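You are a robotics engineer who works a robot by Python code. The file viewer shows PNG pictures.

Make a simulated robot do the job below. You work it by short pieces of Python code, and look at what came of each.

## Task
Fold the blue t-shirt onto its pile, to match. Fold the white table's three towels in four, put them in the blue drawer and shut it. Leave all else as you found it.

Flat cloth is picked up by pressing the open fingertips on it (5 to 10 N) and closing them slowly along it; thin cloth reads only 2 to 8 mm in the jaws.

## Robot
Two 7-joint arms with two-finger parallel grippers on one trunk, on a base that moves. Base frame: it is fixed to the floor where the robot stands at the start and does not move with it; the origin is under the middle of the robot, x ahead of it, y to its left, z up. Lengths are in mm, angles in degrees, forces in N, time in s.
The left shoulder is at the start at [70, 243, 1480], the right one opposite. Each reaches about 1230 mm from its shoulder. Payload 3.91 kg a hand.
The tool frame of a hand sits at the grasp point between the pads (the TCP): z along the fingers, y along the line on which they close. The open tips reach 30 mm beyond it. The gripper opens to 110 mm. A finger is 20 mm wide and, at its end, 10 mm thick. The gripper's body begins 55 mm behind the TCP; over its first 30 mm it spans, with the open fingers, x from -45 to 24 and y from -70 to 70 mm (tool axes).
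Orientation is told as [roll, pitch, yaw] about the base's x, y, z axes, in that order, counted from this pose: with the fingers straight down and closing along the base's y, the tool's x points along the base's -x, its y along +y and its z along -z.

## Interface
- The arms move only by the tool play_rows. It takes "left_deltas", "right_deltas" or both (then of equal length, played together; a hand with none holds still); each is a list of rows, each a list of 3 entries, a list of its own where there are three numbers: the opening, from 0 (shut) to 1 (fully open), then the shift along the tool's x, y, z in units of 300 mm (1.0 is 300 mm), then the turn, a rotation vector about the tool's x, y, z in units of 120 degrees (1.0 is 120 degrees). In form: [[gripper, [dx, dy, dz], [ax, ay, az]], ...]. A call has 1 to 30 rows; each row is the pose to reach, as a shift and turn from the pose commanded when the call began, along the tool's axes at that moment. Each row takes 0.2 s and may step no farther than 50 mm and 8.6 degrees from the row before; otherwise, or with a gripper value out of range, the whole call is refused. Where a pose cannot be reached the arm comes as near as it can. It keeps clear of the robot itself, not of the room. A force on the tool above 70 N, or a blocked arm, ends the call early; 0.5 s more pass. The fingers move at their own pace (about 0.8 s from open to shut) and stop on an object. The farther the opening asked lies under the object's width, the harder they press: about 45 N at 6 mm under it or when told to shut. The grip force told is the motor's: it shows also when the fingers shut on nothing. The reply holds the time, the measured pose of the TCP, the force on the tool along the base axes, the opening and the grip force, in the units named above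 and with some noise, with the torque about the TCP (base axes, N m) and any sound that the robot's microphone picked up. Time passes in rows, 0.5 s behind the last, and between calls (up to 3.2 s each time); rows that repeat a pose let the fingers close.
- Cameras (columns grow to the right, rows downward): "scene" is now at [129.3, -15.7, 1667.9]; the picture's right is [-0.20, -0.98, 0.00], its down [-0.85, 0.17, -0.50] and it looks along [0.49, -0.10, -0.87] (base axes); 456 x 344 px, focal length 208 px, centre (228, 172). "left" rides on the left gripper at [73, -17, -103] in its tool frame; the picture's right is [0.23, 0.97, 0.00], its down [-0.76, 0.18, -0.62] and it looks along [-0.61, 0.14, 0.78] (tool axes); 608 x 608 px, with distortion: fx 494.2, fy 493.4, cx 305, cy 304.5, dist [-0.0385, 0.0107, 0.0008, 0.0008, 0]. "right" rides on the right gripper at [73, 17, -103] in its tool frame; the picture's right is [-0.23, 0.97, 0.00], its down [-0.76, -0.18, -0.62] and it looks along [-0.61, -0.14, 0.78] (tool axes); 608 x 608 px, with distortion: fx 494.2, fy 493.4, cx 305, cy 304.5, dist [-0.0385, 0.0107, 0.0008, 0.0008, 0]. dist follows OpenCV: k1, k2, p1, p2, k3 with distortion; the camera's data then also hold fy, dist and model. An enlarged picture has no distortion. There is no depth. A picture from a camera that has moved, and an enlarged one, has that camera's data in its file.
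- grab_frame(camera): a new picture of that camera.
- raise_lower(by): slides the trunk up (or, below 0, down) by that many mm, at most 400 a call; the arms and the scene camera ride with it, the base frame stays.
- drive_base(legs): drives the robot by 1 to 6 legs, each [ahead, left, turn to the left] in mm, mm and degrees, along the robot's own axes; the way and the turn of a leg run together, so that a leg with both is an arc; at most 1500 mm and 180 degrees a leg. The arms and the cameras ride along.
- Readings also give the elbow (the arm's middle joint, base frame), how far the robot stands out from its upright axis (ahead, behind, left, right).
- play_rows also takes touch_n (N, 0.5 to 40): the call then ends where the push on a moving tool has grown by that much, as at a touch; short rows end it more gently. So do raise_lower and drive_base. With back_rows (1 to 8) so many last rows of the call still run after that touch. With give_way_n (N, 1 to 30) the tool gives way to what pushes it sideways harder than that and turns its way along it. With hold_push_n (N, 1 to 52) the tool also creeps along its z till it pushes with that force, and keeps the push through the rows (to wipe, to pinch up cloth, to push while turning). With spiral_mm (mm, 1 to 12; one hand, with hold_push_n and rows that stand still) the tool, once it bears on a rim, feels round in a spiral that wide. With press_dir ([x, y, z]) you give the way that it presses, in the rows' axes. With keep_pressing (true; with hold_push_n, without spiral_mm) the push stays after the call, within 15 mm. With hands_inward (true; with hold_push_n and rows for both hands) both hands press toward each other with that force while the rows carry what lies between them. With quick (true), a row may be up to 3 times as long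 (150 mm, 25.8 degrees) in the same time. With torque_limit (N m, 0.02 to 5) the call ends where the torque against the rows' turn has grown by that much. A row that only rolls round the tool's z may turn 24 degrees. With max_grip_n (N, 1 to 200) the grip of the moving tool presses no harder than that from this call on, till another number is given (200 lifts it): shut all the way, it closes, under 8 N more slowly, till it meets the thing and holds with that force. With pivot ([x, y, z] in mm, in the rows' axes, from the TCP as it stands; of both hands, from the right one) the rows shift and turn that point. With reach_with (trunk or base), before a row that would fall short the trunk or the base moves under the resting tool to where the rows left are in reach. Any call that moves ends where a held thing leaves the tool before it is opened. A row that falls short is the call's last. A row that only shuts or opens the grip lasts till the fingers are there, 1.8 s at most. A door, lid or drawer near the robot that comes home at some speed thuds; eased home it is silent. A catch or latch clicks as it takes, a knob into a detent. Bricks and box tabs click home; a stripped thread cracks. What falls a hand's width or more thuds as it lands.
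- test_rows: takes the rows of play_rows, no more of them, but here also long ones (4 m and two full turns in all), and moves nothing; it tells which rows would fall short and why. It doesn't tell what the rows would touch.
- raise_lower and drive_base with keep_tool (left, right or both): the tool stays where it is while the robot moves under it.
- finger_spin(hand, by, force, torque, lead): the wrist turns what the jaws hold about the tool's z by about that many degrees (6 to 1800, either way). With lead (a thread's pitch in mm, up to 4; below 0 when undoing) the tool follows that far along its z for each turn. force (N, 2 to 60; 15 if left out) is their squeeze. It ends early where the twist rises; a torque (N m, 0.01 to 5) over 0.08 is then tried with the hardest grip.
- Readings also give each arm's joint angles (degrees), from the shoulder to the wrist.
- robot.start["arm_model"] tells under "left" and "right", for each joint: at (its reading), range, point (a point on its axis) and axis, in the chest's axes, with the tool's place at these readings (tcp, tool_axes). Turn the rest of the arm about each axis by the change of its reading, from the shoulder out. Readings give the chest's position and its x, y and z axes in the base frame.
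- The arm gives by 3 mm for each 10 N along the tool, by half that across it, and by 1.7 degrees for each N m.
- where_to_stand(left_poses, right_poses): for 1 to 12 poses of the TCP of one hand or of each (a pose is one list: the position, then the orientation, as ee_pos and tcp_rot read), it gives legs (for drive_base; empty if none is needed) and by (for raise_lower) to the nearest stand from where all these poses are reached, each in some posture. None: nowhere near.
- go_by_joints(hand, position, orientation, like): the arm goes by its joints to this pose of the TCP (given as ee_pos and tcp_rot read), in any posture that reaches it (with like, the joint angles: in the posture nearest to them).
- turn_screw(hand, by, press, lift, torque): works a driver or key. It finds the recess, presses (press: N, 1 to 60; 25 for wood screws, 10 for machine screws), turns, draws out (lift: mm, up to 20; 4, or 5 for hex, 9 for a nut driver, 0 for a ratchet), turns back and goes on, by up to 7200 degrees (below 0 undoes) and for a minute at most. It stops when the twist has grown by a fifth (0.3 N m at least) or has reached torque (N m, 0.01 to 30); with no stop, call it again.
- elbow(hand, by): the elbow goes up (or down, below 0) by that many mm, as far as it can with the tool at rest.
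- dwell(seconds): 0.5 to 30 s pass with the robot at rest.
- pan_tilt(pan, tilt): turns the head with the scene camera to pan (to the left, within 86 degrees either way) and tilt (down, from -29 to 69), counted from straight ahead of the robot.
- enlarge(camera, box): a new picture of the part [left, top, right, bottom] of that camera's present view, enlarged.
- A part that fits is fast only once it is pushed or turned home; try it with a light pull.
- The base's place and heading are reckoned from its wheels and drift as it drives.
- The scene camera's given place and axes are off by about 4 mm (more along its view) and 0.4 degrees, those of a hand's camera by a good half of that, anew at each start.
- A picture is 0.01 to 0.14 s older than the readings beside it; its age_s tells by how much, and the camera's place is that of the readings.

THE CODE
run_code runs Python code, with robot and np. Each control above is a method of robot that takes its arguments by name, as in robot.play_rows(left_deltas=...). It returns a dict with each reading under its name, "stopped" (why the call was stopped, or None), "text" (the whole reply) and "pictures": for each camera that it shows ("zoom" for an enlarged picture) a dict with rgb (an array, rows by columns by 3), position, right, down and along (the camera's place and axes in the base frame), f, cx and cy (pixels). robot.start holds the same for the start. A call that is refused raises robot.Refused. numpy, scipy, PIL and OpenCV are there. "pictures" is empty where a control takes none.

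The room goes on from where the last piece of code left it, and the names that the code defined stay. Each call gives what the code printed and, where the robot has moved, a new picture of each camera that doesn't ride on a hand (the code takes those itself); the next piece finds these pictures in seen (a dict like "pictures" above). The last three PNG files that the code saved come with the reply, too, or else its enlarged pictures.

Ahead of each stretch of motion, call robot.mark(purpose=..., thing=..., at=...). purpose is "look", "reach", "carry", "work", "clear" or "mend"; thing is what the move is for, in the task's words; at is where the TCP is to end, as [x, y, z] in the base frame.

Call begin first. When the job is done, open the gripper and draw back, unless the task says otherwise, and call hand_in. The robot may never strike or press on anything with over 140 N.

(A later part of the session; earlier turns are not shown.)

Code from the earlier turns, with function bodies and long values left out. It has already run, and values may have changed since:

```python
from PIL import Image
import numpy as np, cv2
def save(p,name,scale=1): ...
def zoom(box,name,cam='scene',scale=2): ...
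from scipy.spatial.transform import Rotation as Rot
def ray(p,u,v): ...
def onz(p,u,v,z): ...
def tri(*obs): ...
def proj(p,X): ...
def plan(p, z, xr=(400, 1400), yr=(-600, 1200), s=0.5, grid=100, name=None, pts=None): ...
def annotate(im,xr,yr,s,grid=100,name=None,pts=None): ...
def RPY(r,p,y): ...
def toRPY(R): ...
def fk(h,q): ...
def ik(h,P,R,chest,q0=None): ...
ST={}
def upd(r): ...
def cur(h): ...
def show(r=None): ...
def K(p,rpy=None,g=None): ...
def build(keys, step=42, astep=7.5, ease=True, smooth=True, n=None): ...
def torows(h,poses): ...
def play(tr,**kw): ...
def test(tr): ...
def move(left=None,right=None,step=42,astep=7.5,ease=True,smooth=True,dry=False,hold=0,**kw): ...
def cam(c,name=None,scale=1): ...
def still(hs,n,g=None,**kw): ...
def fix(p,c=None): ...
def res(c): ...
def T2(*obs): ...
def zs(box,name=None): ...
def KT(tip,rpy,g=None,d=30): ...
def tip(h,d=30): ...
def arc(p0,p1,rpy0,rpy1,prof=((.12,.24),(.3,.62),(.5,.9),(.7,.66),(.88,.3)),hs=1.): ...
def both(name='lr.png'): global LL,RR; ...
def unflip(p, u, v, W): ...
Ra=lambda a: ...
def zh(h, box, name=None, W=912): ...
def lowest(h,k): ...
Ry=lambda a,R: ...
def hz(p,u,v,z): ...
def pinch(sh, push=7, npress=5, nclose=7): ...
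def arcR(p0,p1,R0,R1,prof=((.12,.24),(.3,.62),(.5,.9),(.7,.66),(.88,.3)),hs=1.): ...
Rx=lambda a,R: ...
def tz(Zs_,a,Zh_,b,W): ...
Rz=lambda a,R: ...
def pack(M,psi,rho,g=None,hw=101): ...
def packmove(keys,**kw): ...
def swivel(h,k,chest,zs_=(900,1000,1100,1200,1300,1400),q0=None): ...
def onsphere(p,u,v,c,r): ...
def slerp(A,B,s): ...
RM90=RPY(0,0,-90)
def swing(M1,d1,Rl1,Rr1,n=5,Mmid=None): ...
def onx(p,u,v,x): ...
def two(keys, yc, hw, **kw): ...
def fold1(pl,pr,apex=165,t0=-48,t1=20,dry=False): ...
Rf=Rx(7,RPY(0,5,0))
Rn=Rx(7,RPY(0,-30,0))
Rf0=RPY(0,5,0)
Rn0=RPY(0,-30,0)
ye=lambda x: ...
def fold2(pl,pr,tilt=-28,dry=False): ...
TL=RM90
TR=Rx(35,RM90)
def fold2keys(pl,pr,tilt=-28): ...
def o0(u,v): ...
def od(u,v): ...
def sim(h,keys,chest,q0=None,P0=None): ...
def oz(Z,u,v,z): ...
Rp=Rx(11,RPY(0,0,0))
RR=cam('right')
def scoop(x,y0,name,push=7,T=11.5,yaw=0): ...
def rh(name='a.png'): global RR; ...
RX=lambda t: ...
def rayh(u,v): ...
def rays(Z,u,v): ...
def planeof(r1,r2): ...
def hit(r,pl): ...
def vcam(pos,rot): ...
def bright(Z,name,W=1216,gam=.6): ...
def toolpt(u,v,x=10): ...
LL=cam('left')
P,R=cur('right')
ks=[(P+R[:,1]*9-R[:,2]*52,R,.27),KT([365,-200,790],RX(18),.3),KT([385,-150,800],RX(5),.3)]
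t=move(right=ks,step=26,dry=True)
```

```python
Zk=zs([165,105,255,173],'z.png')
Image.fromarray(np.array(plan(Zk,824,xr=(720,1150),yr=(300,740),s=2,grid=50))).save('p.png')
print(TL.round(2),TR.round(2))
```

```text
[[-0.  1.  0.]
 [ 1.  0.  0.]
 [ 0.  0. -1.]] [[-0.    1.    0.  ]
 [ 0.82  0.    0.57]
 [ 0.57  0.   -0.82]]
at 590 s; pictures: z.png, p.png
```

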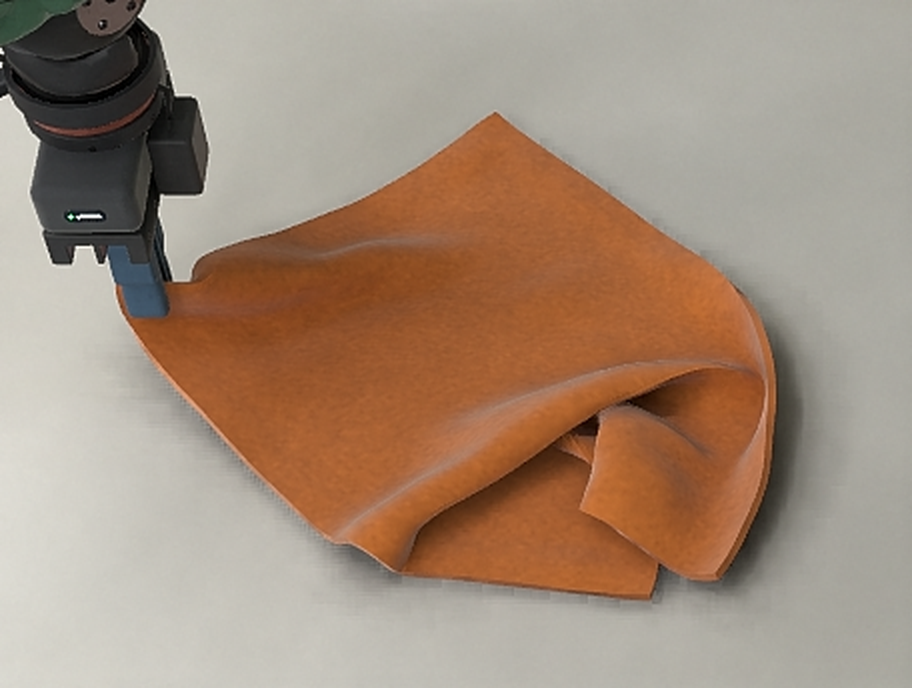

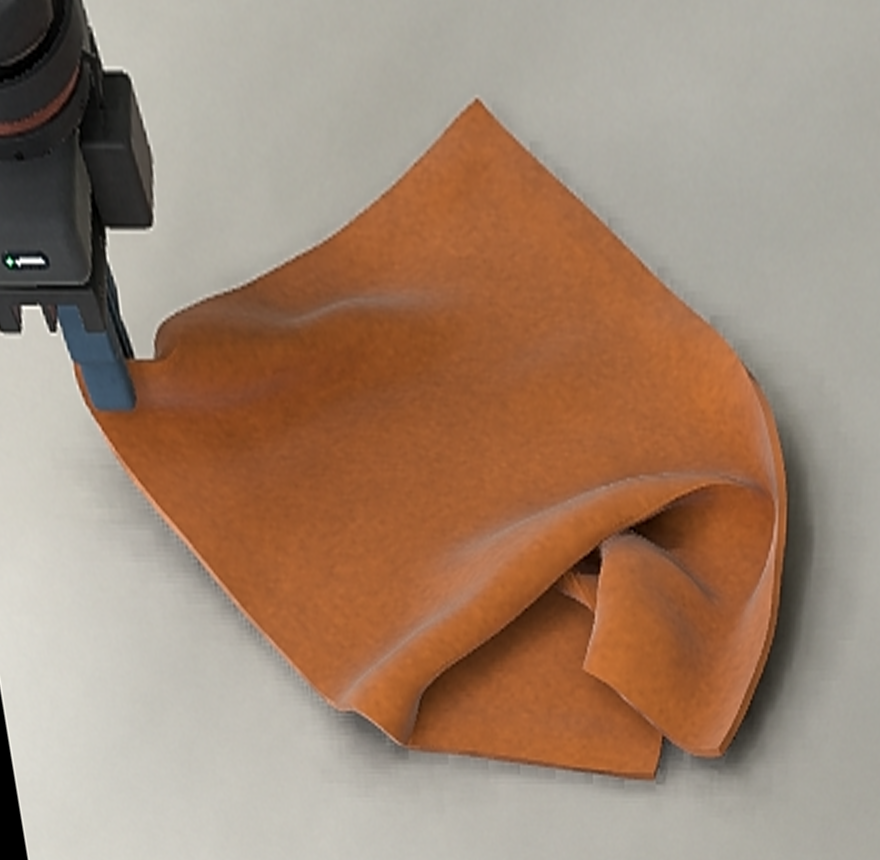

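```python
robot.mark(purpose='mend',thing='orange towel',at=[1078,500,898])
ks=[KT([430,-60,915],RX(3),.32),KT([800,330,950],RPY(0,0,-30),.34)]
t=move(right=ks,dry=True)
if 'every row' in t['text']: move(right=ks)
r=upd(robot.drive_base(legs=[[100,0,0]],keep_tool='left'));show(r)
Rc=RPY(0,0,-46)
C=np.array([1100,501.5,0]);e=np.array([-.72,.69,0]);nrm=np.array([.69,.72,0])
Pc=C+e*20-nrm*10
ks=[KT(Pc+[0,0,868],Rc,.36)]
t=move(right=ks,dry=True)
if 'every row' in t['text']: move(right=ks,step=36)
rh()
```

```text
18 rows: every row is in reach
left [922.9, 672.1, 892.0] [0.1, 0.0, -89.9] F [0.1, 0.2, -0.2] w 4.9 g 12.5 elb [565.0, 934.0, 1342.0] q [74.2, 34.2, -108.2, 72.7, 84.0, -60.0, -47.5]
right [800.6, 332.3, 977.8] [0.0, 0.1, -29.9] F [-0.1, -0.3, 0.5] w 37.3 g 0.1 elb [503.0, -80.0, 1195.0] q [52.0, 31.7, -71.2, 96.0, 57.8, -89.9, 88.8]
  > right joints allow a turn about the tool's z of: [130.0, -270.0]
  > robot x, y, heading: [47.5, 415.8, 0.3]
left [921.4, 673.6, 891.3] [0.1, 0.0, -89.8] F [0.3, 0.3, -0.3] w 4.9 g 12.5 elb [625.0, 991.0, 1353.0] q [74.5, 41.5, -110.8, 89.0, 76.5, -58.9, -36.3]
right [899.0, 332.7, 977.9] [-0.3, 0.2, -29.9] F [0.1, 0.3, 0.2] w 37.3 g 0.0 elb [602.0, -79.0, 1195.0] q [52.0, 31.6, -71.2, 95.9, 57.9, -90.1, 88.8]
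  > robot x, y, heading: [145.4, 414.3, 0.1]
8 rows: every row is in reach
left [921.2, 673.0, 891.5] [0.1, 0.0, -89.8] F [-0.1, 0.1, -0.5] w 4.9 g 12.8 elb [626.0, 990.0, 1353.0] q [74.6, 41.3, -110.8, 89.1, 76.4, -59.1, -35.9]
right [1078.3, 508.4, 898.2] [-0.1, -0.1, -45.6] F [0.0, 0.1, 0.4] w 40.3 g 0.0 elb [682.0, 200.0, 1204.0] q [58.0, 0.9, -69.6, 45.6, 53.6, -80.0, 87.6]
  > right joints allow a turn about the tool's z of: [90.0, -260.0]
  > robot x, y, heading: [145.1, 414.3, 0.0]
at 599 s; pictures: scene, a.png
```

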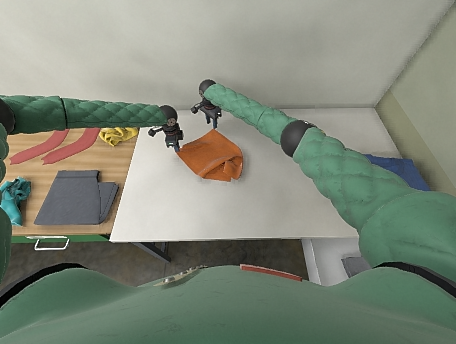

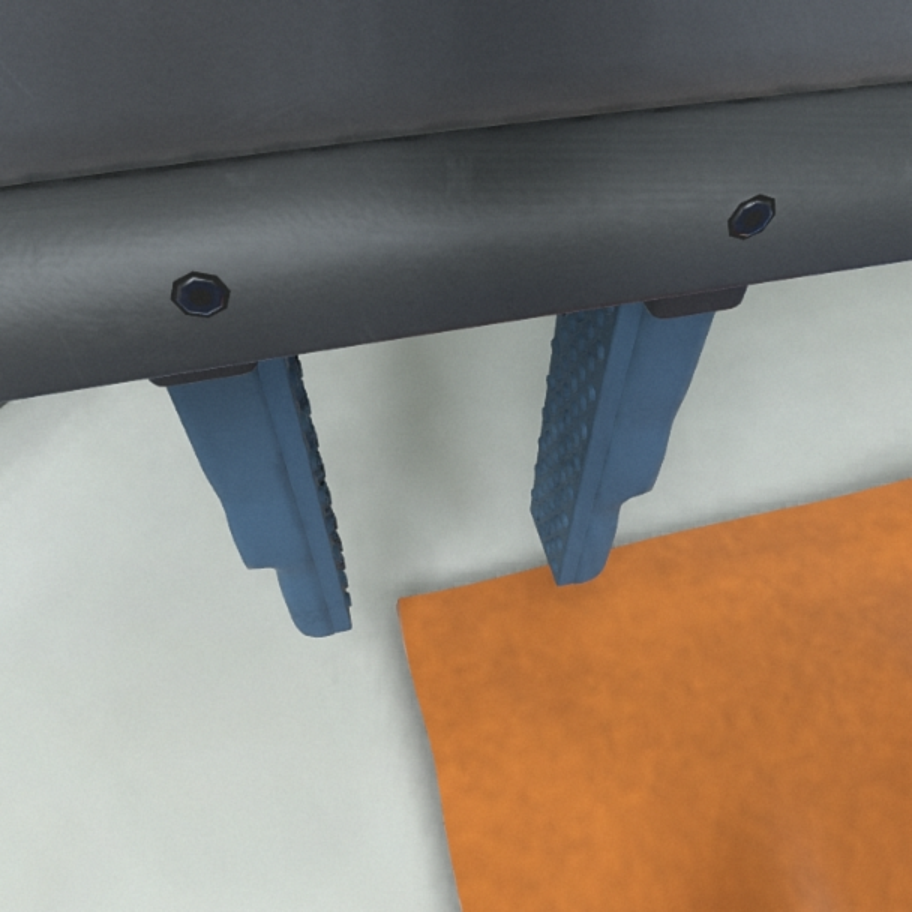

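```python
C=hz(RR,398/1.5,600/1.5,823);C2=hz(RR,458/1.5,900/1.5,823);print(C,C2)
e=(C2-C)/np.linalg.norm(C2-C);nrm=np.array([e[1],-e[0],0]);print(e,nrm)
Pc=C+e*20-nrm*13
Rc2=Rot.from_rotvec(np.radians(3)*e).as_matrix()@Rc
print(Rc2[:,1])
move(right=[KT([Pc[0],Pc[1],828],Rc2,.36)],step=20)
pinch({'right':-nrm*16},push=6,npress=4,nclose=6)
rh();print(tip('left'),tip('right'))
```

```text
[1099.3  501.5  823. ] [1049.6  553.1  823. ]
[-0.69372215  0.72024272  0.        ] [0.72024272 0.69372215 0.        ]
[ 0.71835273  0.69370765 -0.05233591]
left [921.2, 673.1, 891.6] [0.1, 0.0, -89.8] F [0.1, 0.3, -0.7] w 4.9 g 12.9 elb [626.0, 990.0, 1353.0] q [74.6, 41.3, -110.8, 89.1, 76.4, -59.1, -36.0]
right [1076.4, 507.5, 858.4] [-2.8, 0.2, -46.5] F [-0.2, 0.0, 0.4] w 40.3 g 0.1 elb [677.0, 236.0, 1201.0] q [57.4, -2.9, -69.6, 36.8, 53.1, -78.4, 84.9]
  > right joints allow a turn about the tool's z of: [90.0, -250.0]
  > robot x, y, heading: [145.1, 414.3, 0.1]
left [921.1, 673.3, 891.6] [0.1, -0.1, -89.8] F [0.4, 0.2, -0.6] w 4.9 g 12.5 elb [626.0, 990.0, 1353.0] q [74.6, 41.3, -110.8, 89.0, 76.5, -59.1, -36.1]
right [1065.9, 497.4, 852.8] [-2.7, -0.1, -46.4] F [1.1, 1.3, 5.7] w 6.2 g 6.7 elb [672.0, 215.0, 1189.0] q [56.1, -0.7, -69.6, 40.9, 52.2, -78.9, 86.3]
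  > right joints allow a turn about the tool's z of: [90.0, -260.0]
  > robot x, y, heading: [145.1, 414.3, 0.1]
[921.1525423  673.24782332 861.60009139] [1064.91267331  496.38755869  822.83334939]
at 602 s; pictures: scene, a.png
```

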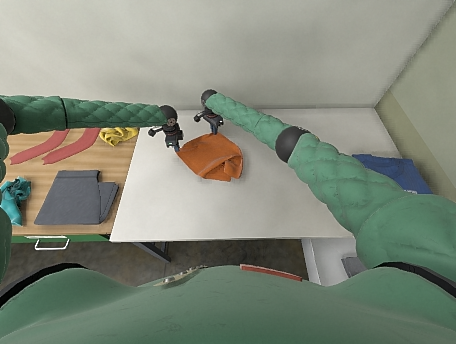

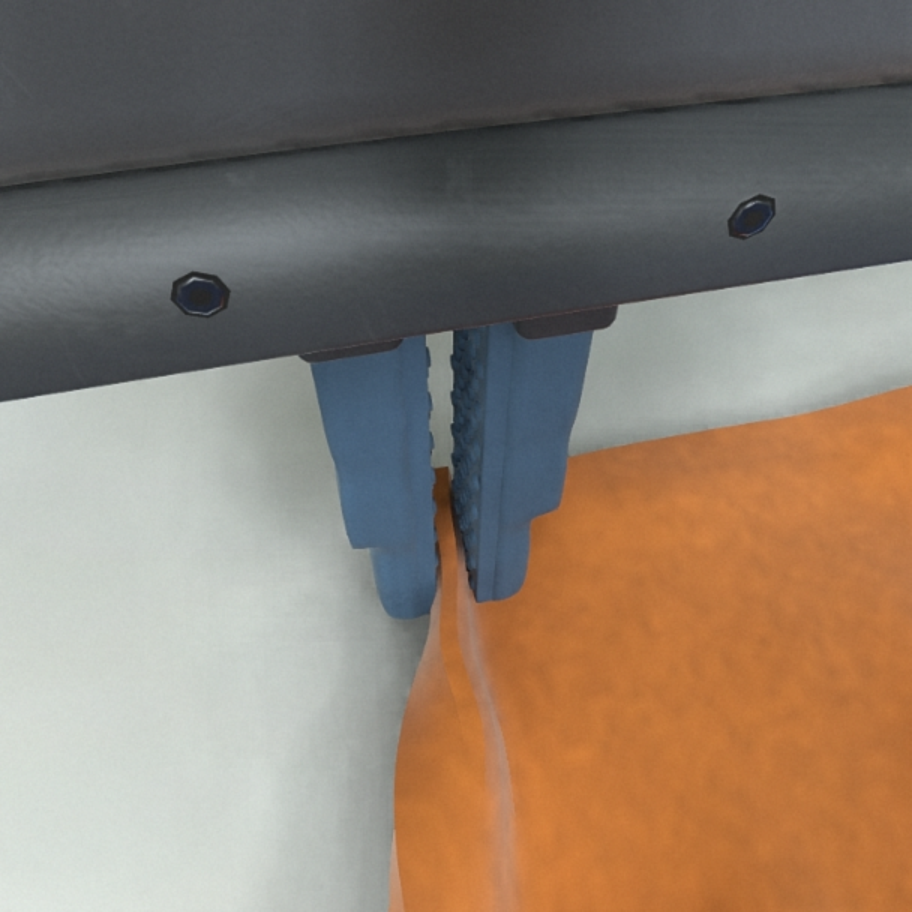

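```python
TR=RM90.copy();TR35=Rx(35,RM90)
yc=420;hw=120
l,r=swing([1030,yc,1265],[0,2*hw,0],TL,TR,n=5,Mmid=[-20,0,30])
lay=[(965,1185,-10),(830,1045,-26),(690,900,-42),(590,838,-48)]
ll=[KT([k[0],yc+hw,k[1]],Ry(k[2],TL)) for k in lay];rl=[KT([k[0],yc-hw,k[1]],Ry(k[2],TR)) for k in lay]
t=move(left=l+ll,right=r+rl,dry=True)
robot.mark(purpose='mend',thing='orange towel',at=[1030,yc-hw,1295])
if 'every row' in t['text']:
    move(left=l,right=r,step=36)
    Zk=zs([150,30,330,166],'z.png')
```

```text
29 rows: every row is in reach
left [1029.5, 537.7, 1295.3] [0.1, 0.0, -89.8] F [-0.1, 0.0, -0.3] w 4.9 g 12.5 elb [689.0, 918.0, 1536.0] q [97.4, 32.4, -99.3, 87.2, 95.9, -84.6, -35.8]
right [1031.1, 296.3, 1292.3] [-0.5, 0.0, -90.0] F [0.2, 0.2, 0.3] w 5.9 g 4.3 elb [691.0, -67.0, 1376.0] q [75.9, 30.0, -67.1, 86.7, 76.3, -104.5, 142.5]
  > left joints allow a turn about the tool's z of: [130.0, -210.0]
  > right joints allow a turn about the tool's z of: [30.0, -310.0]
  > robot x, y, heading: [145.1, 414.3, 0.1]
at 606 s; pictures: scene, z.png
```

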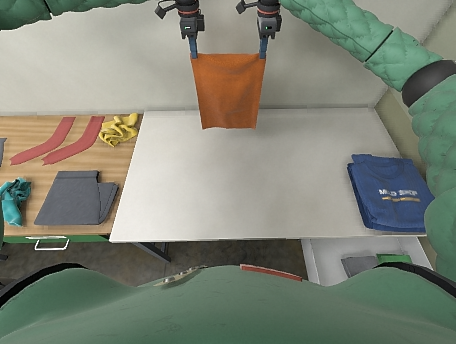

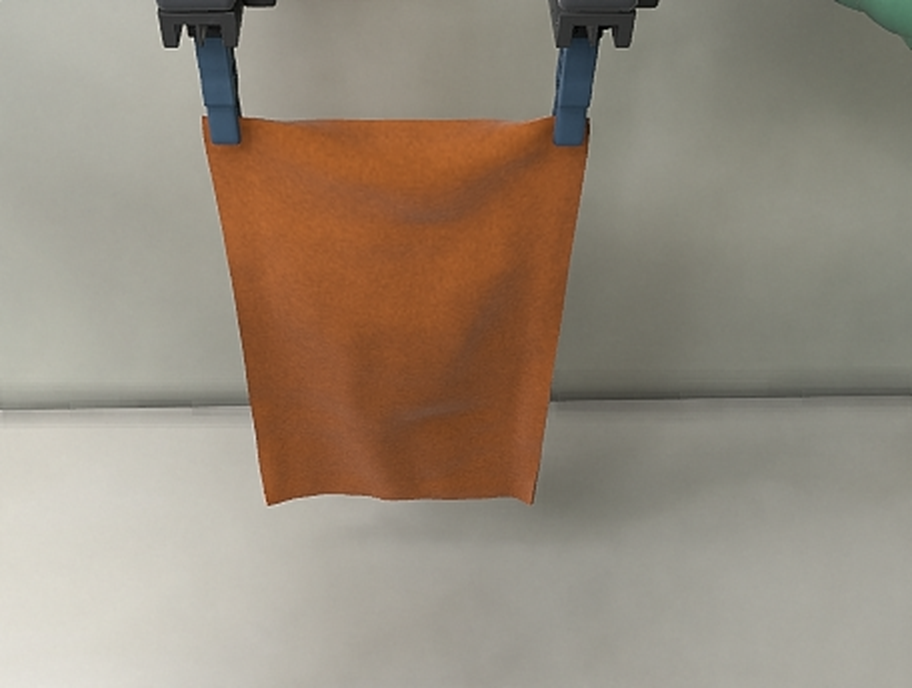

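```python
robot.mark(purpose='mend',thing='orange towel',at=[568,yc-hw,858])
t=move(left=ll,right=rl,dry=True,step=34)
if 'every row' in t['text']: move(left=ll,right=rl,step=34)
Zk=zs([160,110,310,235],'z.png')
Image.fromarray(np.array(plan(Zk,823,xr=(540,1060),yr=(220,620),s=1.6,grid=50))).save('p.png')
```

```text
20 rows: every row is in reach
left [567.2, 542.5, 858.2] [47.8, 0.0, -90.2] F [0.1, -0.1, -0.7] w 4.8 g 11.8 elb [544.0, 982.0, 1194.0] q [51.7, 39.9, -123.6, 125.2, -17.6, -88.5, 26.7]
right [569.1, 301.0, 855.6] [48.3, 0.2, -89.8] F [0.0, 0.6, 0.2] w 3.8 g 44.8 elb [106.0, -86.1, 1017.0] q [-16.8, 31.4, -43.5, 124.4, -31.8, -62.1, 151.7]
  > left joints allow a turn about the tool's z of: [220.0, -240.0]
  > right joints allow a turn about the tool's z of: [60.0, -360.0]
  > robot x, y, heading: [145.1, 414.3, 0.1]
at 611 s; pictures: scene, z.png, p.png
```

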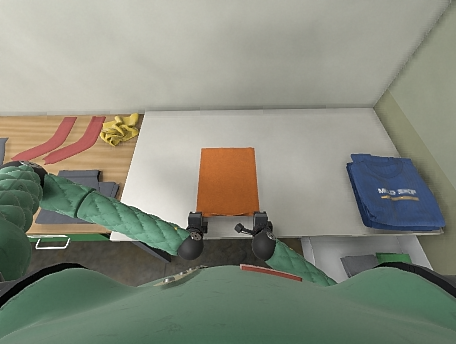

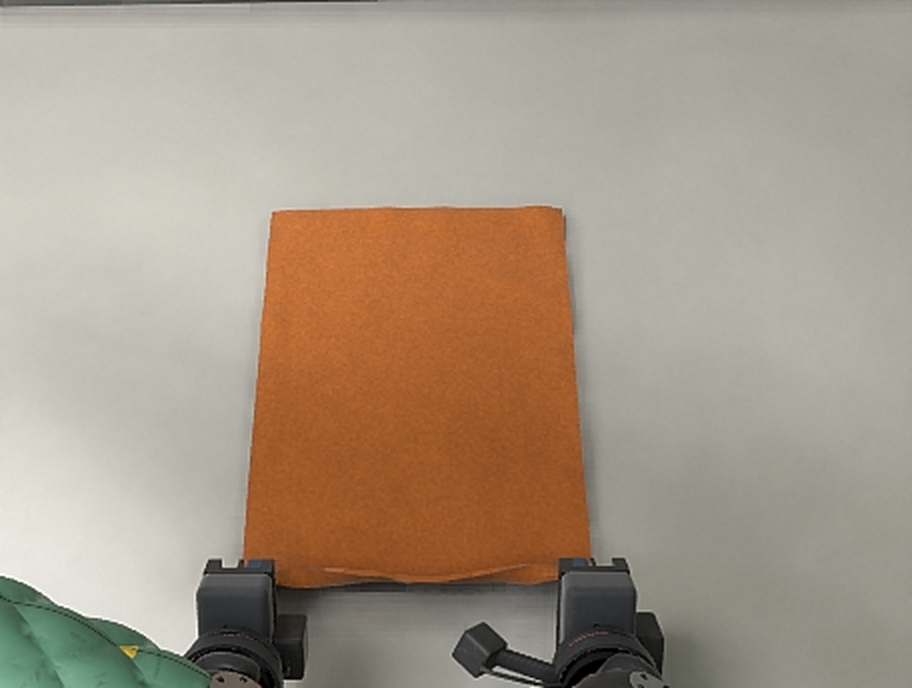

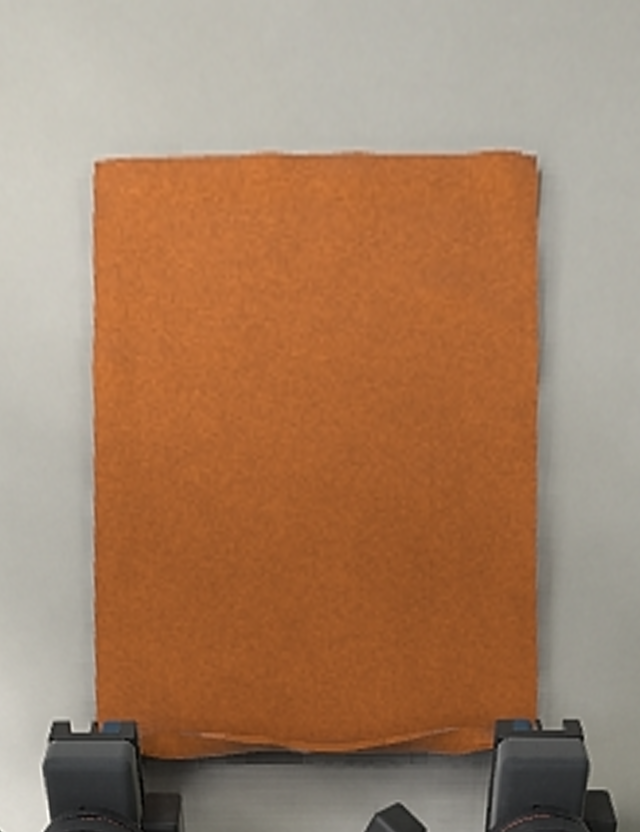

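```python
Zk=zs([194,130,264,183],'z.png')
both()
```

```text
at 611 s; pictures: z.png, lr.png
```

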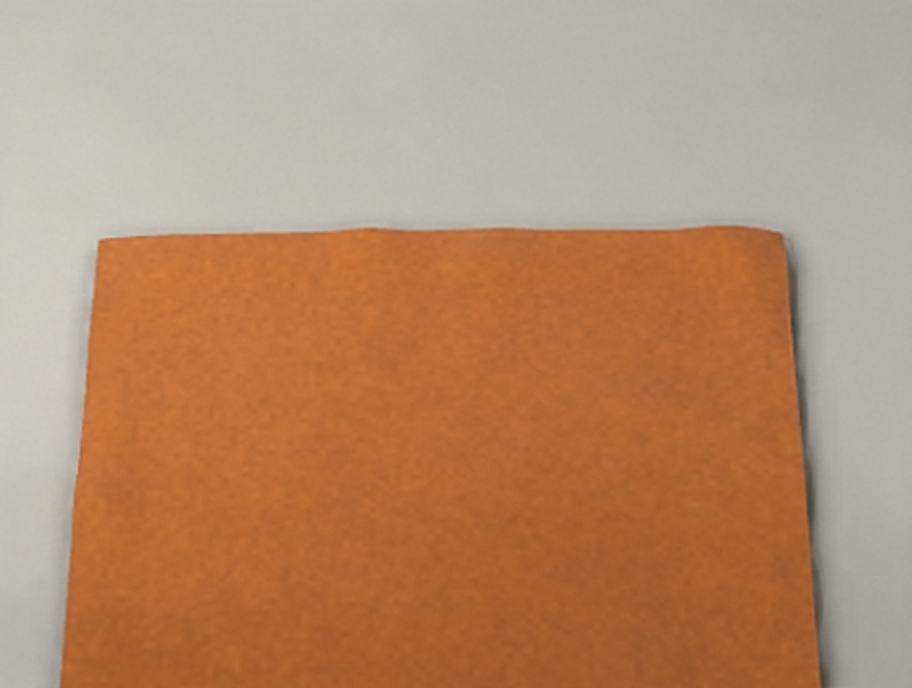

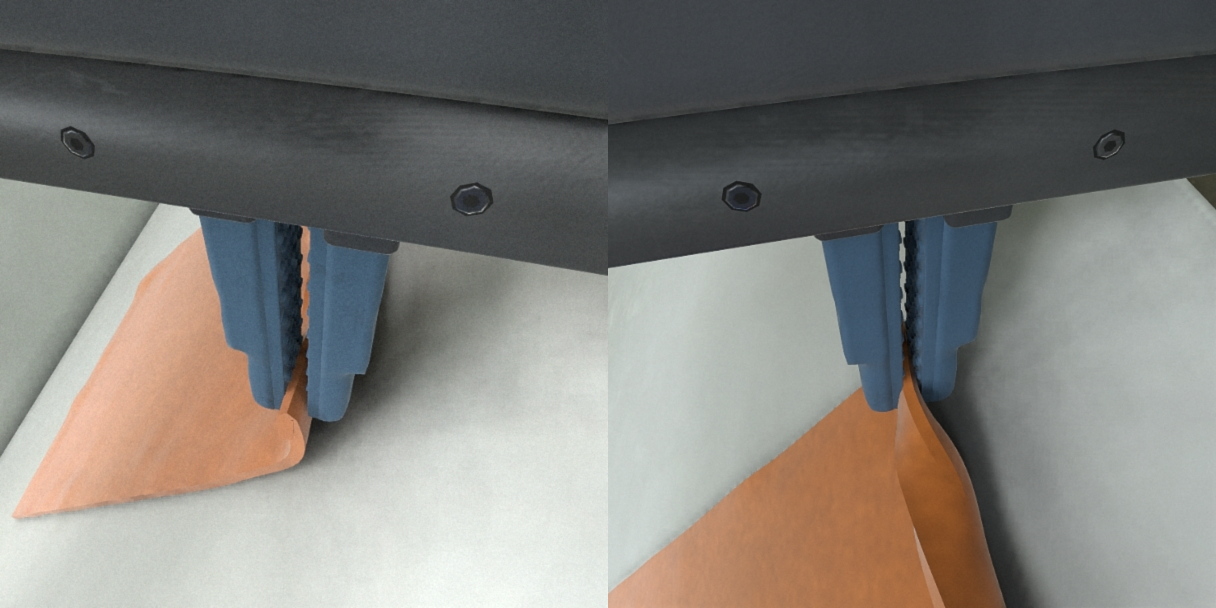

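```python
robot.mark(purpose='work',thing='orange towel',at=[938,302,871])
t=fold1([928,541,843],[927,302,843],dry=True)
if 'every row' in t['text']: fold1([928,541,843],[927,302,843])
both();Zk=zs([184,110,284,185],'z.png')
```

```text
18 rows: every row is in reach
left [937.8, 540.9, 872.1] [-20.1, -0.2, -90.0] F [-0.5, 0.3, 0.0] w 4.8 g 11.8 elb [683.0, 861.0, 1292.0] q [69.0, 25.7, -103.1, 71.3, 93.2, -76.4, -44.7]
right [937.3, 300.5, 872.1] [-20.0, 0.1, -90.1] F [-0.2, -0.4, 0.8] w 3.9 g 44.9 elb [562.0, 41.0, 1084.0] q [38.2, 17.0, -45.6, 71.3, 48.3, -106.7, 125.5]
  > left joints allow a turn about the tool's z of: [120.0, -220.0]
  > right joints allow a turn about the tool's z of: [60.0, -300.0]
  > robot x, y, heading: [145.1, 414.3, 0.1]
at 615 s; pictures: scene, lr.png, z.png
```

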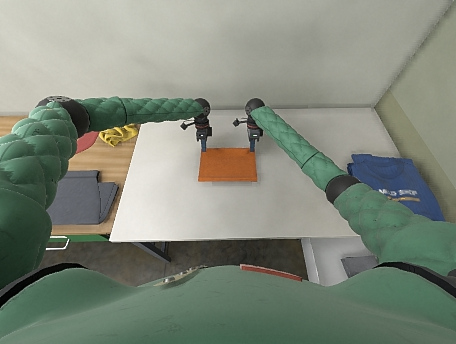

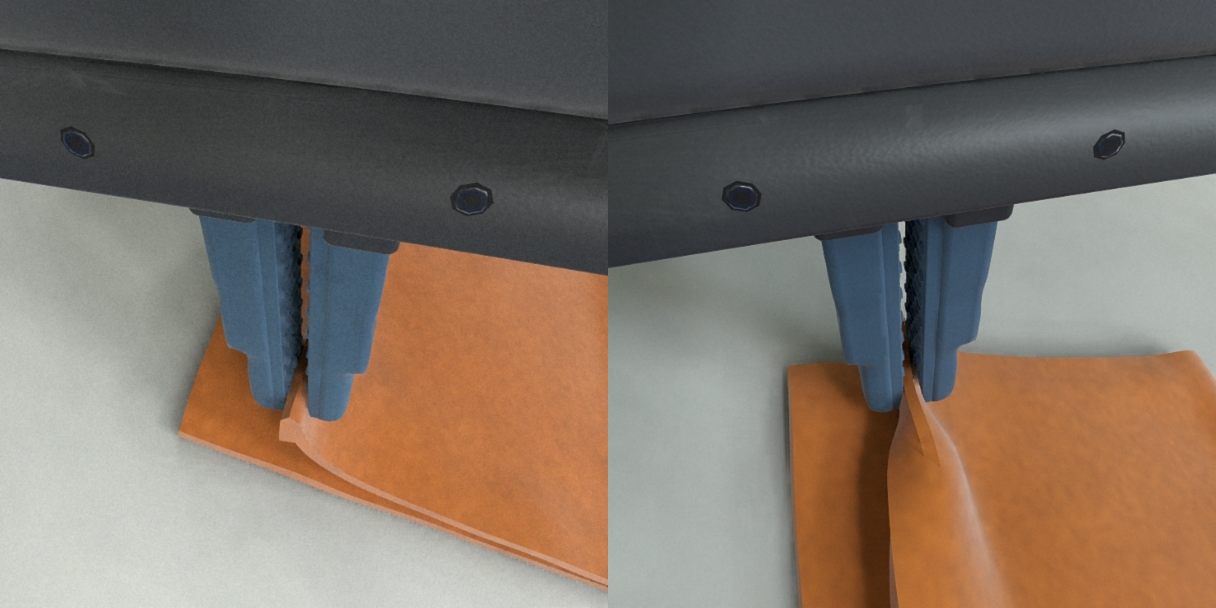

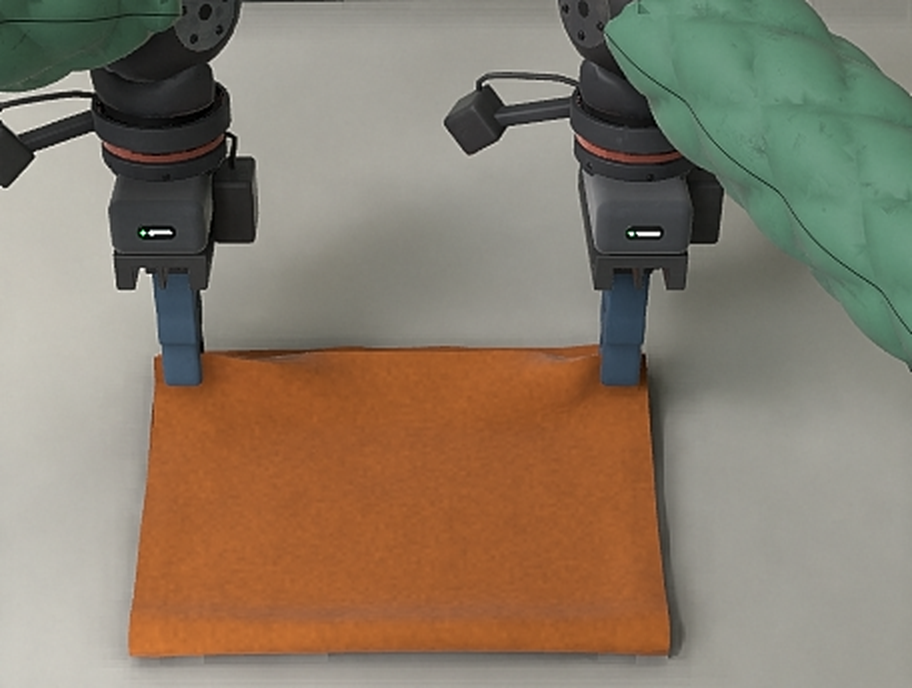

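```python
print('L lower corner',hz(LL,181,431,823),'upper side edge',hz(LL,400,508,828),'lower side',hz(LL,400,517,823))
print('R lower corner',hz(RR,788-608,366,823),'lower edge',hz(RR,798-608,600,823),'upper edge',hz(RR,892-608,590,842),hz(RR,892-608,590,835))
print([oz(Zk,u,v,z) for u,v,z in((130,652,826),(669,652,826),(400,360,832),(400,349,823))])
```

```text
L lower corner [955.5 560.5 823. ] upper side edge [881.7 561.7 828. ] lower side [878.8 562.8 823. ]
R lower corner [957.7 281.3 823. ] lower edge [960.9 350.7 823. ] upper edge [943.2 355.4 842. ] [940.6 354.3 835. ]
[array([761.4, 561. , 826. ]), array([761.3, 283.3, 826. ]), array([946.8, 422.2, 832. ]), array([961.8, 422.2, 823. ])]
at 615 s; pictures: none, as the robot has not moved
```

```python
move(left=[KT([941,541,840],Ry(22,TL))],right=[KT([941,301,840],Ry(22,TR))],step=10)
robot.mark(purpose='clear',thing='orange towel',at=[960,541,900])
still(['left','right'],0,g=[.12,.22])
yE=282
robot.mark(purpose='reach',thing='orange towel',at=[940,yE+14,898])
l=[KT([960,541,870],Ry(15,TL),.25),KT([958,460,915],RPY(0,8,-50),.35),KT([939,yE+17,868],Rf,.42)]
r=[KT([960,299,870],Ry(15,TR),.25),KT([860,240,915],RPY(5,-15,-45),.35),KT([793,yE+15,868],Rn,.42)]
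t=move(left=l,right=r,dry=True)
if 'every row' in t['text']:
    move(left=l,right=r)
both();Zk=zs([184,125,284,200],'z.png')
```

```text
left [952.0, 541.3, 867.7] [-21.7, 0.1, -90.0] F [-0.4, 0.2, 0.1] w 4.8 g 11.4 elb [687.0, 844.0, 1286.0] q [68.5, 23.8, -102.5, 66.8, 94.6, -78.3, -47.4]
right [952.4, 301.9, 866.9] [-22.1, 0.0, -90.1] F [-0.3, 0.1, 0.0] w 3.9 g 45.0 elb [577.0, 58.0, 1092.0] q [40.1, 15.2, -45.7, 66.2, 48.7, -107.1, 123.5]
  > left joints allow a turn about the tool's z of: [120.0, -220.0]
  > right joints allow a turn about the tool's z of: [60.0, -300.0]
  > robot x, y, heading: [145.1, 414.3, 0.1]
left [952.4, 541.9, 868.1] [-21.9, 0.0, -90.0] F [-0.3, 0.4, 0.1] w 23.8 g 0.0 elb [687.0, 844.0, 1286.0] q [68.5, 23.8, -102.5, 66.8, 94.7, -78.4, -47.5]
right [952.4, 301.6, 866.9] [-22.2, -0.1, -90.1] F [0.2, -0.1, 0.5] w 23.9 g 0.0 elb [577.0, 57.0, 1092.0] q [40.1, 15.2, -45.8, 66.2, 48.6, -107.2, 123.6]
  > left joints allow a turn about the tool's z of: [120.0, -220.0]
  > right joints allow a turn about the tool's z of: [60.0, -300.0]
  > robot x, y, heading: [145.1, 414.3, 0.1]
16 rows: every row is in reach
left [942.2, 294.7, 896.0] [7.5, 4.8, 0.4] F [0.1, 0.5, 0.0] w 46.8 g 0.0 elb [722.0, 676.0, 1285.0] q [69.8, 5.6, -103.5, 65.9, 77.7, -76.7, 65.1]
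right [778.5, 292.9, 893.9] [8.1, -30.0, -3.9] F [0.0, 0.3, 0.5] w 46.1 g 0.0 elb [453.0, -169.0, 1133.0] q [32.6, 43.0, -71.7, 114.4, 16.6, -68.2, 74.8]
  > left joints allow a turn about the tool's z of: [230.0, -110.0]
  > right joints allow a turn about the tool's z of: [160.0, -300.0]
  > robot x, y, heading: [145.1, 414.3, 0.1]
at 623 s; pictures: scene, lr.png, z.png
```

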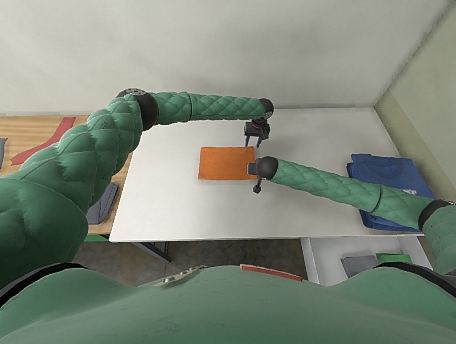

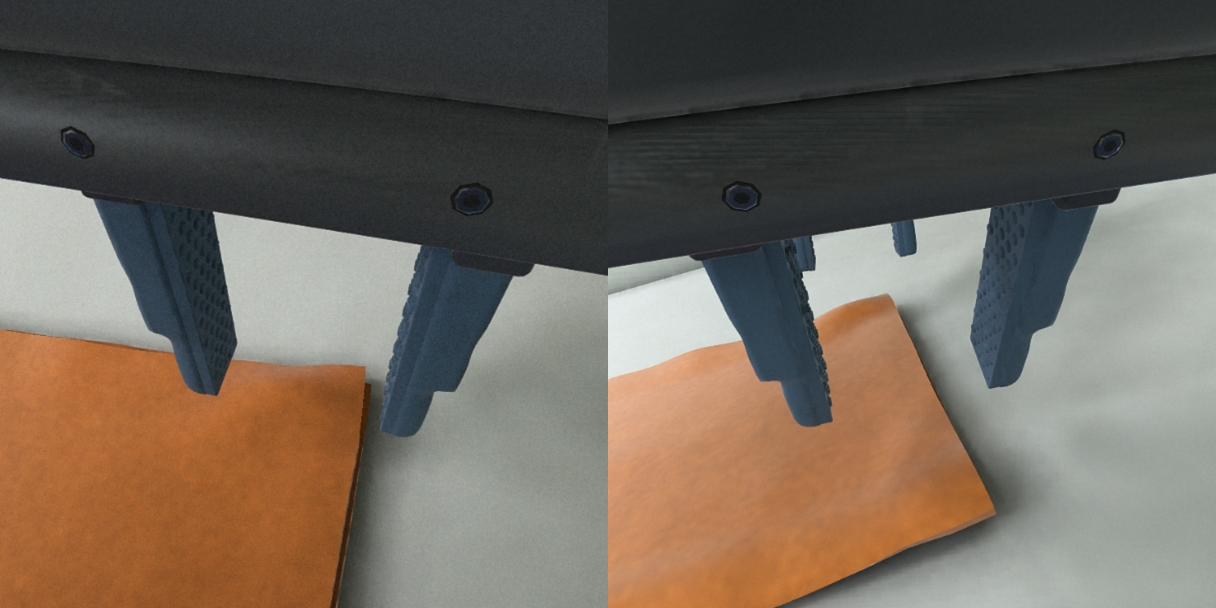

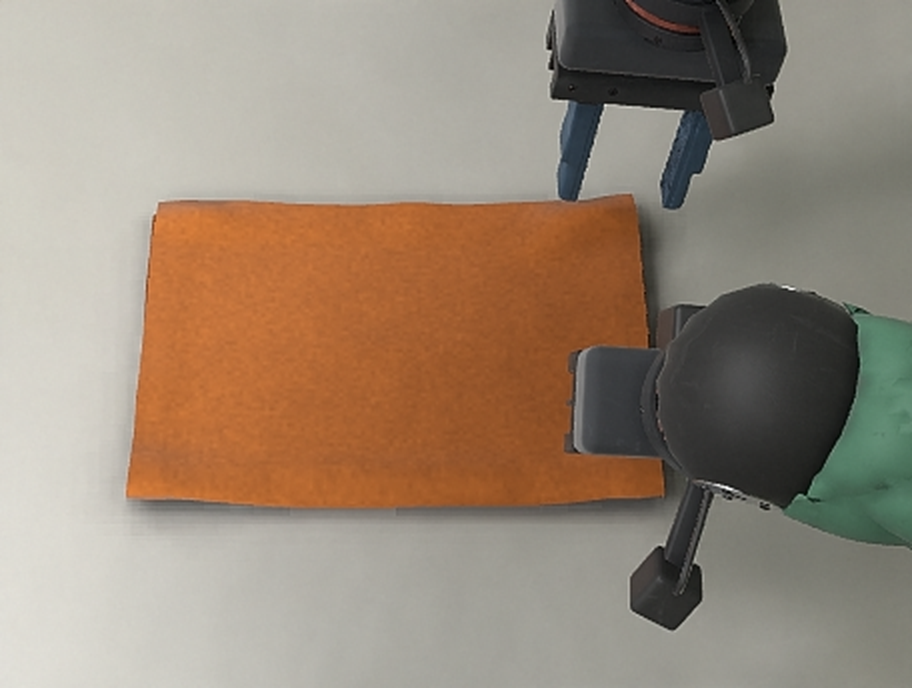

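```python
eL=hz(LL,371,384,823);eL2=hz(LL,364,367,829);eR=hz(RR,997-608,513,828);eR2=hz(RR,950-608,420,828);print(eL,eL2,eR,eR2)
print([oz(Zk,u,v,826) for u,v in((128,497),(158,203))])
robot.mark(purpose='reach',thing='orange towel',at=[940,eL[1]+13,862])
move(left=[KT([938,eL[1]+17,832],Rf,.40)],right=[KT([794,eR[1]+16,835],Rn,.39)],step=20)
robot.mark(purpose='work',thing='orange towel',at=[940,eL[1]+29,852])
pinch({'left':[0,16,0],'right':[0,16,0]},push=6,npress=4,nclose=7)
print(tip('left'),tip('right'))
both()
```

```text
[963.2 282.3 823. ] [967.2 285.5 829. ] [771.5 283.1 828. ] [822.  283.8 828. ]
[array([772.3, 560.6, 826. ]), array([966.7, 558.5, 826. ])]
left [940.1, 295.9, 862.2] [7.0, 4.8, 0.9] F [0.0, 0.4, 0.1] w 43.8 g 0.2 elb [715.0, 667.0, 1268.0] q [67.9, 4.6, -104.5, 62.9, 77.4, -74.2, 64.2]
right [778.8, 296.3, 860.6] [8.2, -30.0, -3.9] F [0.0, 0.3, 0.3] w 43.2 g 0.2 elb [448.0, -159.0, 1120.0] q [31.1, 41.6, -72.1, 111.1, 14.6, -65.6, 75.0]
  > left joints allow a turn about the tool's z of: [230.0, -110.0]
  > right joints allow a turn about the tool's z of: [160.0, -310.0]
  > robot x, y, heading: [145.1, 414.3, 0.1]
left [940.2, 311.8, 857.5] [6.7, 4.9, 1.1] F [0.6, -1.5, 7.6] w 8.2 g 42.0 elb [713.0, 680.0, 1264.0] q [67.5, 6.1, -104.1, 63.6, 77.0, -73.9, 63.7]
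right [783.5, 312.5, 855.7] [8.2, -29.7, -4.3] F [0.4, -1.7, 7.5] w 8.2 g 43.2 elb [454.0, -143.0, 1110.0] q [31.1, 39.5, -71.9, 109.5, 14.5, -66.3, 74.9]
  > left joints allow a turn about the tool's z of: [230.0, -110.0]
  > right joints allow a turn about the tool's z of: [160.0, -310.0]
  > robot x, y, heading: [145.1, 414.3, 0.1]
[937.58826819 315.25061945 827.81377285] [798.49120874 315.66375181 829.90747521]
at 627 s; pictures: scene, lr.png
```

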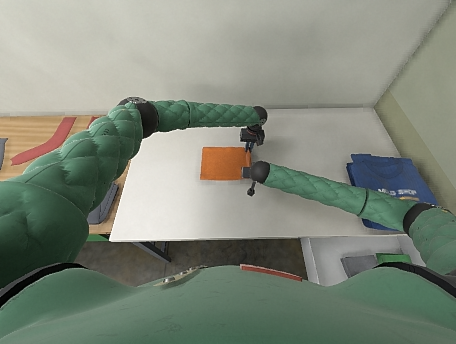

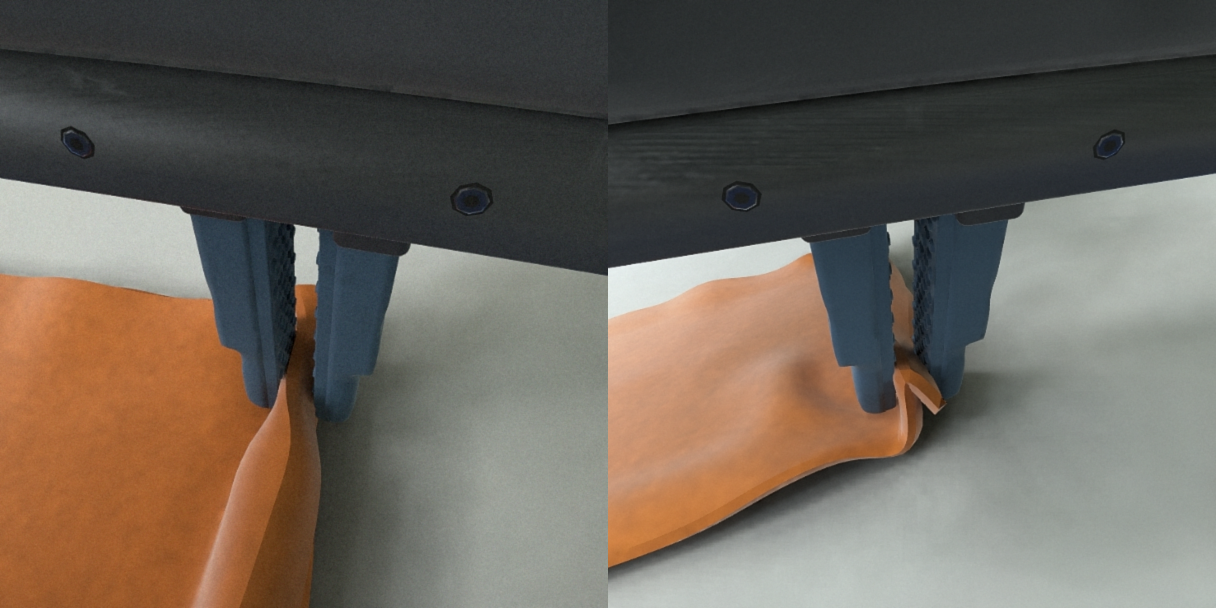

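```python
robot.mark(purpose='work',thing='orange towel',at=[933,531,877])
t=fold2([931,517,851],[788,520,854],dry=True)
if 'every row' in t['text']:
    fold2([931,517,851],[788,520,854])
    both()
```

```text
13 rows: every row is in reach
left [933.6, 533.9, 874.9] [-27.7, 4.4, -2.7] F [-3.6, 0.0, -1.1] w 7.0 g 37.1 elb [612.0, 944.0, 1243.0] q [59.2, 35.6, -89.6, 80.4, 93.9, -53.9, 34.2]
right [772.6, 535.4, 874.0] [-32.0, -26.4, 15.5] F [3.6, 0.6, 0.7] w 6.6 g 36.7 elb [576.0, 121.0, 1077.0] q [41.4, 9.5, -86.0, 92.2, 6.0, -107.3, 69.8]
  > left joints allow a turn about the tool's z of: [200.0, -140.0]
  > right joints allow a turn about the tool's z of: [140.0, -280.0]
  > robot x, y, heading: [145.1, 414.3, 0.1]
at 630 s; pictures: scene, lr.png
```

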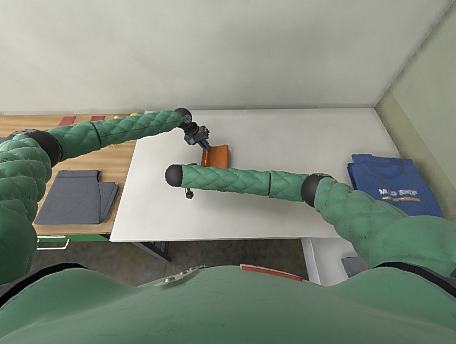

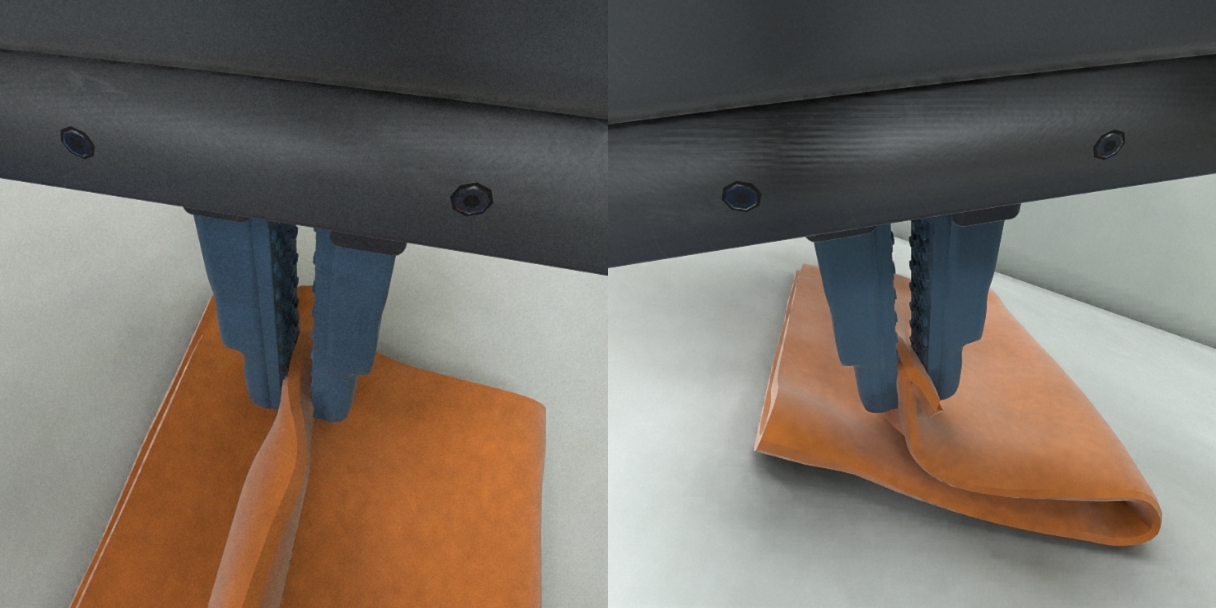

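```python
a_,b_=tip('left'),tip('right');print(a_,b_)
robot.mark(purpose='clear',thing='orange towel',at=[930,580,910])
still(['left','right'],0,g=[.15,.27,.27])
l=[KT([a_[0],a_[1]+25,850],Rx(-15,Rf0),.27),KT([a_[0],a_[1]+50,844],Rf0,.27),KT([a_[0],a_[1]+58,880],Rf0,.27)]
r=[KT([b_[0],b_[1]+25,852],Rx(-15,Rn0),.27),KT([b_[0],b_[1]+50,847],Rn0,.27),KT([b_[0],b_[1]+55,882],Rn0,.27)]
l2=[KT([880,680,950],RPY(0,0,0),.3),KT([760,770,990],RPY(0,-15,0),.3)]
r2=[KT([810,510,915],RPY(5,-16,0),.38),KT([862,437,885],Rp,.48)]
t=move(left=l+l2,right=r+r2,step=22,dry=True)
if 'every row' in t['text']:
    move(left=l,right=r,step=22)
    robot.mark(purpose='reach',thing='orange towel',at=[862,431,915])
    move(left=l2,right=r2,step=36)
rh();Zk=zs([184,125,284,200],'z.png')
```

```text
[930.90755429 520.06621296 848.41647546] [787.74918527 523.10365318 851.21180041]
left [933.8, 531.1, 874.6] [-27.8, 4.6, -2.7] F [-0.2, 0.4, -0.6] w 30.0 g 0.1 elb [613.0, 942.0, 1242.0] q [59.1, 35.4, -89.5, 80.2, 94.0, -54.0, 34.1]
right [772.2, 533.1, 873.3] [-32.1, -26.2, 15.6] F [0.1, 0.6, 0.6] w 29.6 g 0.1 elb [575.0, 120.0, 1076.0] q [41.3, 9.7, -86.0, 92.3, 5.9, -107.4, 69.7]
  > left joints allow a turn about the tool's z of: [200.0, -140.0]
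  > right joints allow a turn about the tool's z of: [140.0, -280.0]
  > robot x, y, heading: [145.1, 414.3, 0.1]
21 rows: every row is in reach
left [933.6, 579.0, 910.4] [-0.2, 5.0, 0.2] F [0.2, 0.5, -0.1] w 30.0 g 0.1 elb [653.0, 933.0, 1312.0] q [69.8, 34.2, -100.8, 85.0, 78.1, -69.6, 54.3]
right [772.7, 577.7, 908.7] [0.3, -29.6, -0.4] F [-0.1, 0.3, 0.5] w 29.6 g 0.1 elb [545.0, 90.0, 1057.0] q [37.0, 12.7, -76.9, 100.2, 9.6, -89.1, 77.4]
  > left joints allow a turn about the tool's z of: [220.0, -120.0]
  > right joints allow a turn about the tool's z of: [130.0, -310.0]
  > robot x, y, heading: [145.1, 414.3, 0.0]
left [752.6, 769.2, 1018.5] [0.0, -15.1, -0.1] F [0.4, 0.5, -0.6] w 33.0 g 0.1 elb [433.0, 1149.0, 1397.0] q [71.3, 68.5, -102.6, 123.4, 51.4, -62.5, 66.0]
right [862.6, 430.9, 914.8] [11.1, -0.2, 0.1] F [-0.1, 0.0, 0.3] w 51.7 g 0.0 elb [552.0, -8.0, 1094.0] q [39.0, 23.1, -60.9, 93.3, 50.2, -84.9, 55.8]
  > left joints allow a turn about the tool's z of: [250.0, -110.0]
  > right joints allow a turn about the tool's z of: [150.0, -240.0]
  > robot x, y, heading: [145.1, 414.3, 0.1]
at 645 s; pictures: scene, a.png, z.png
```

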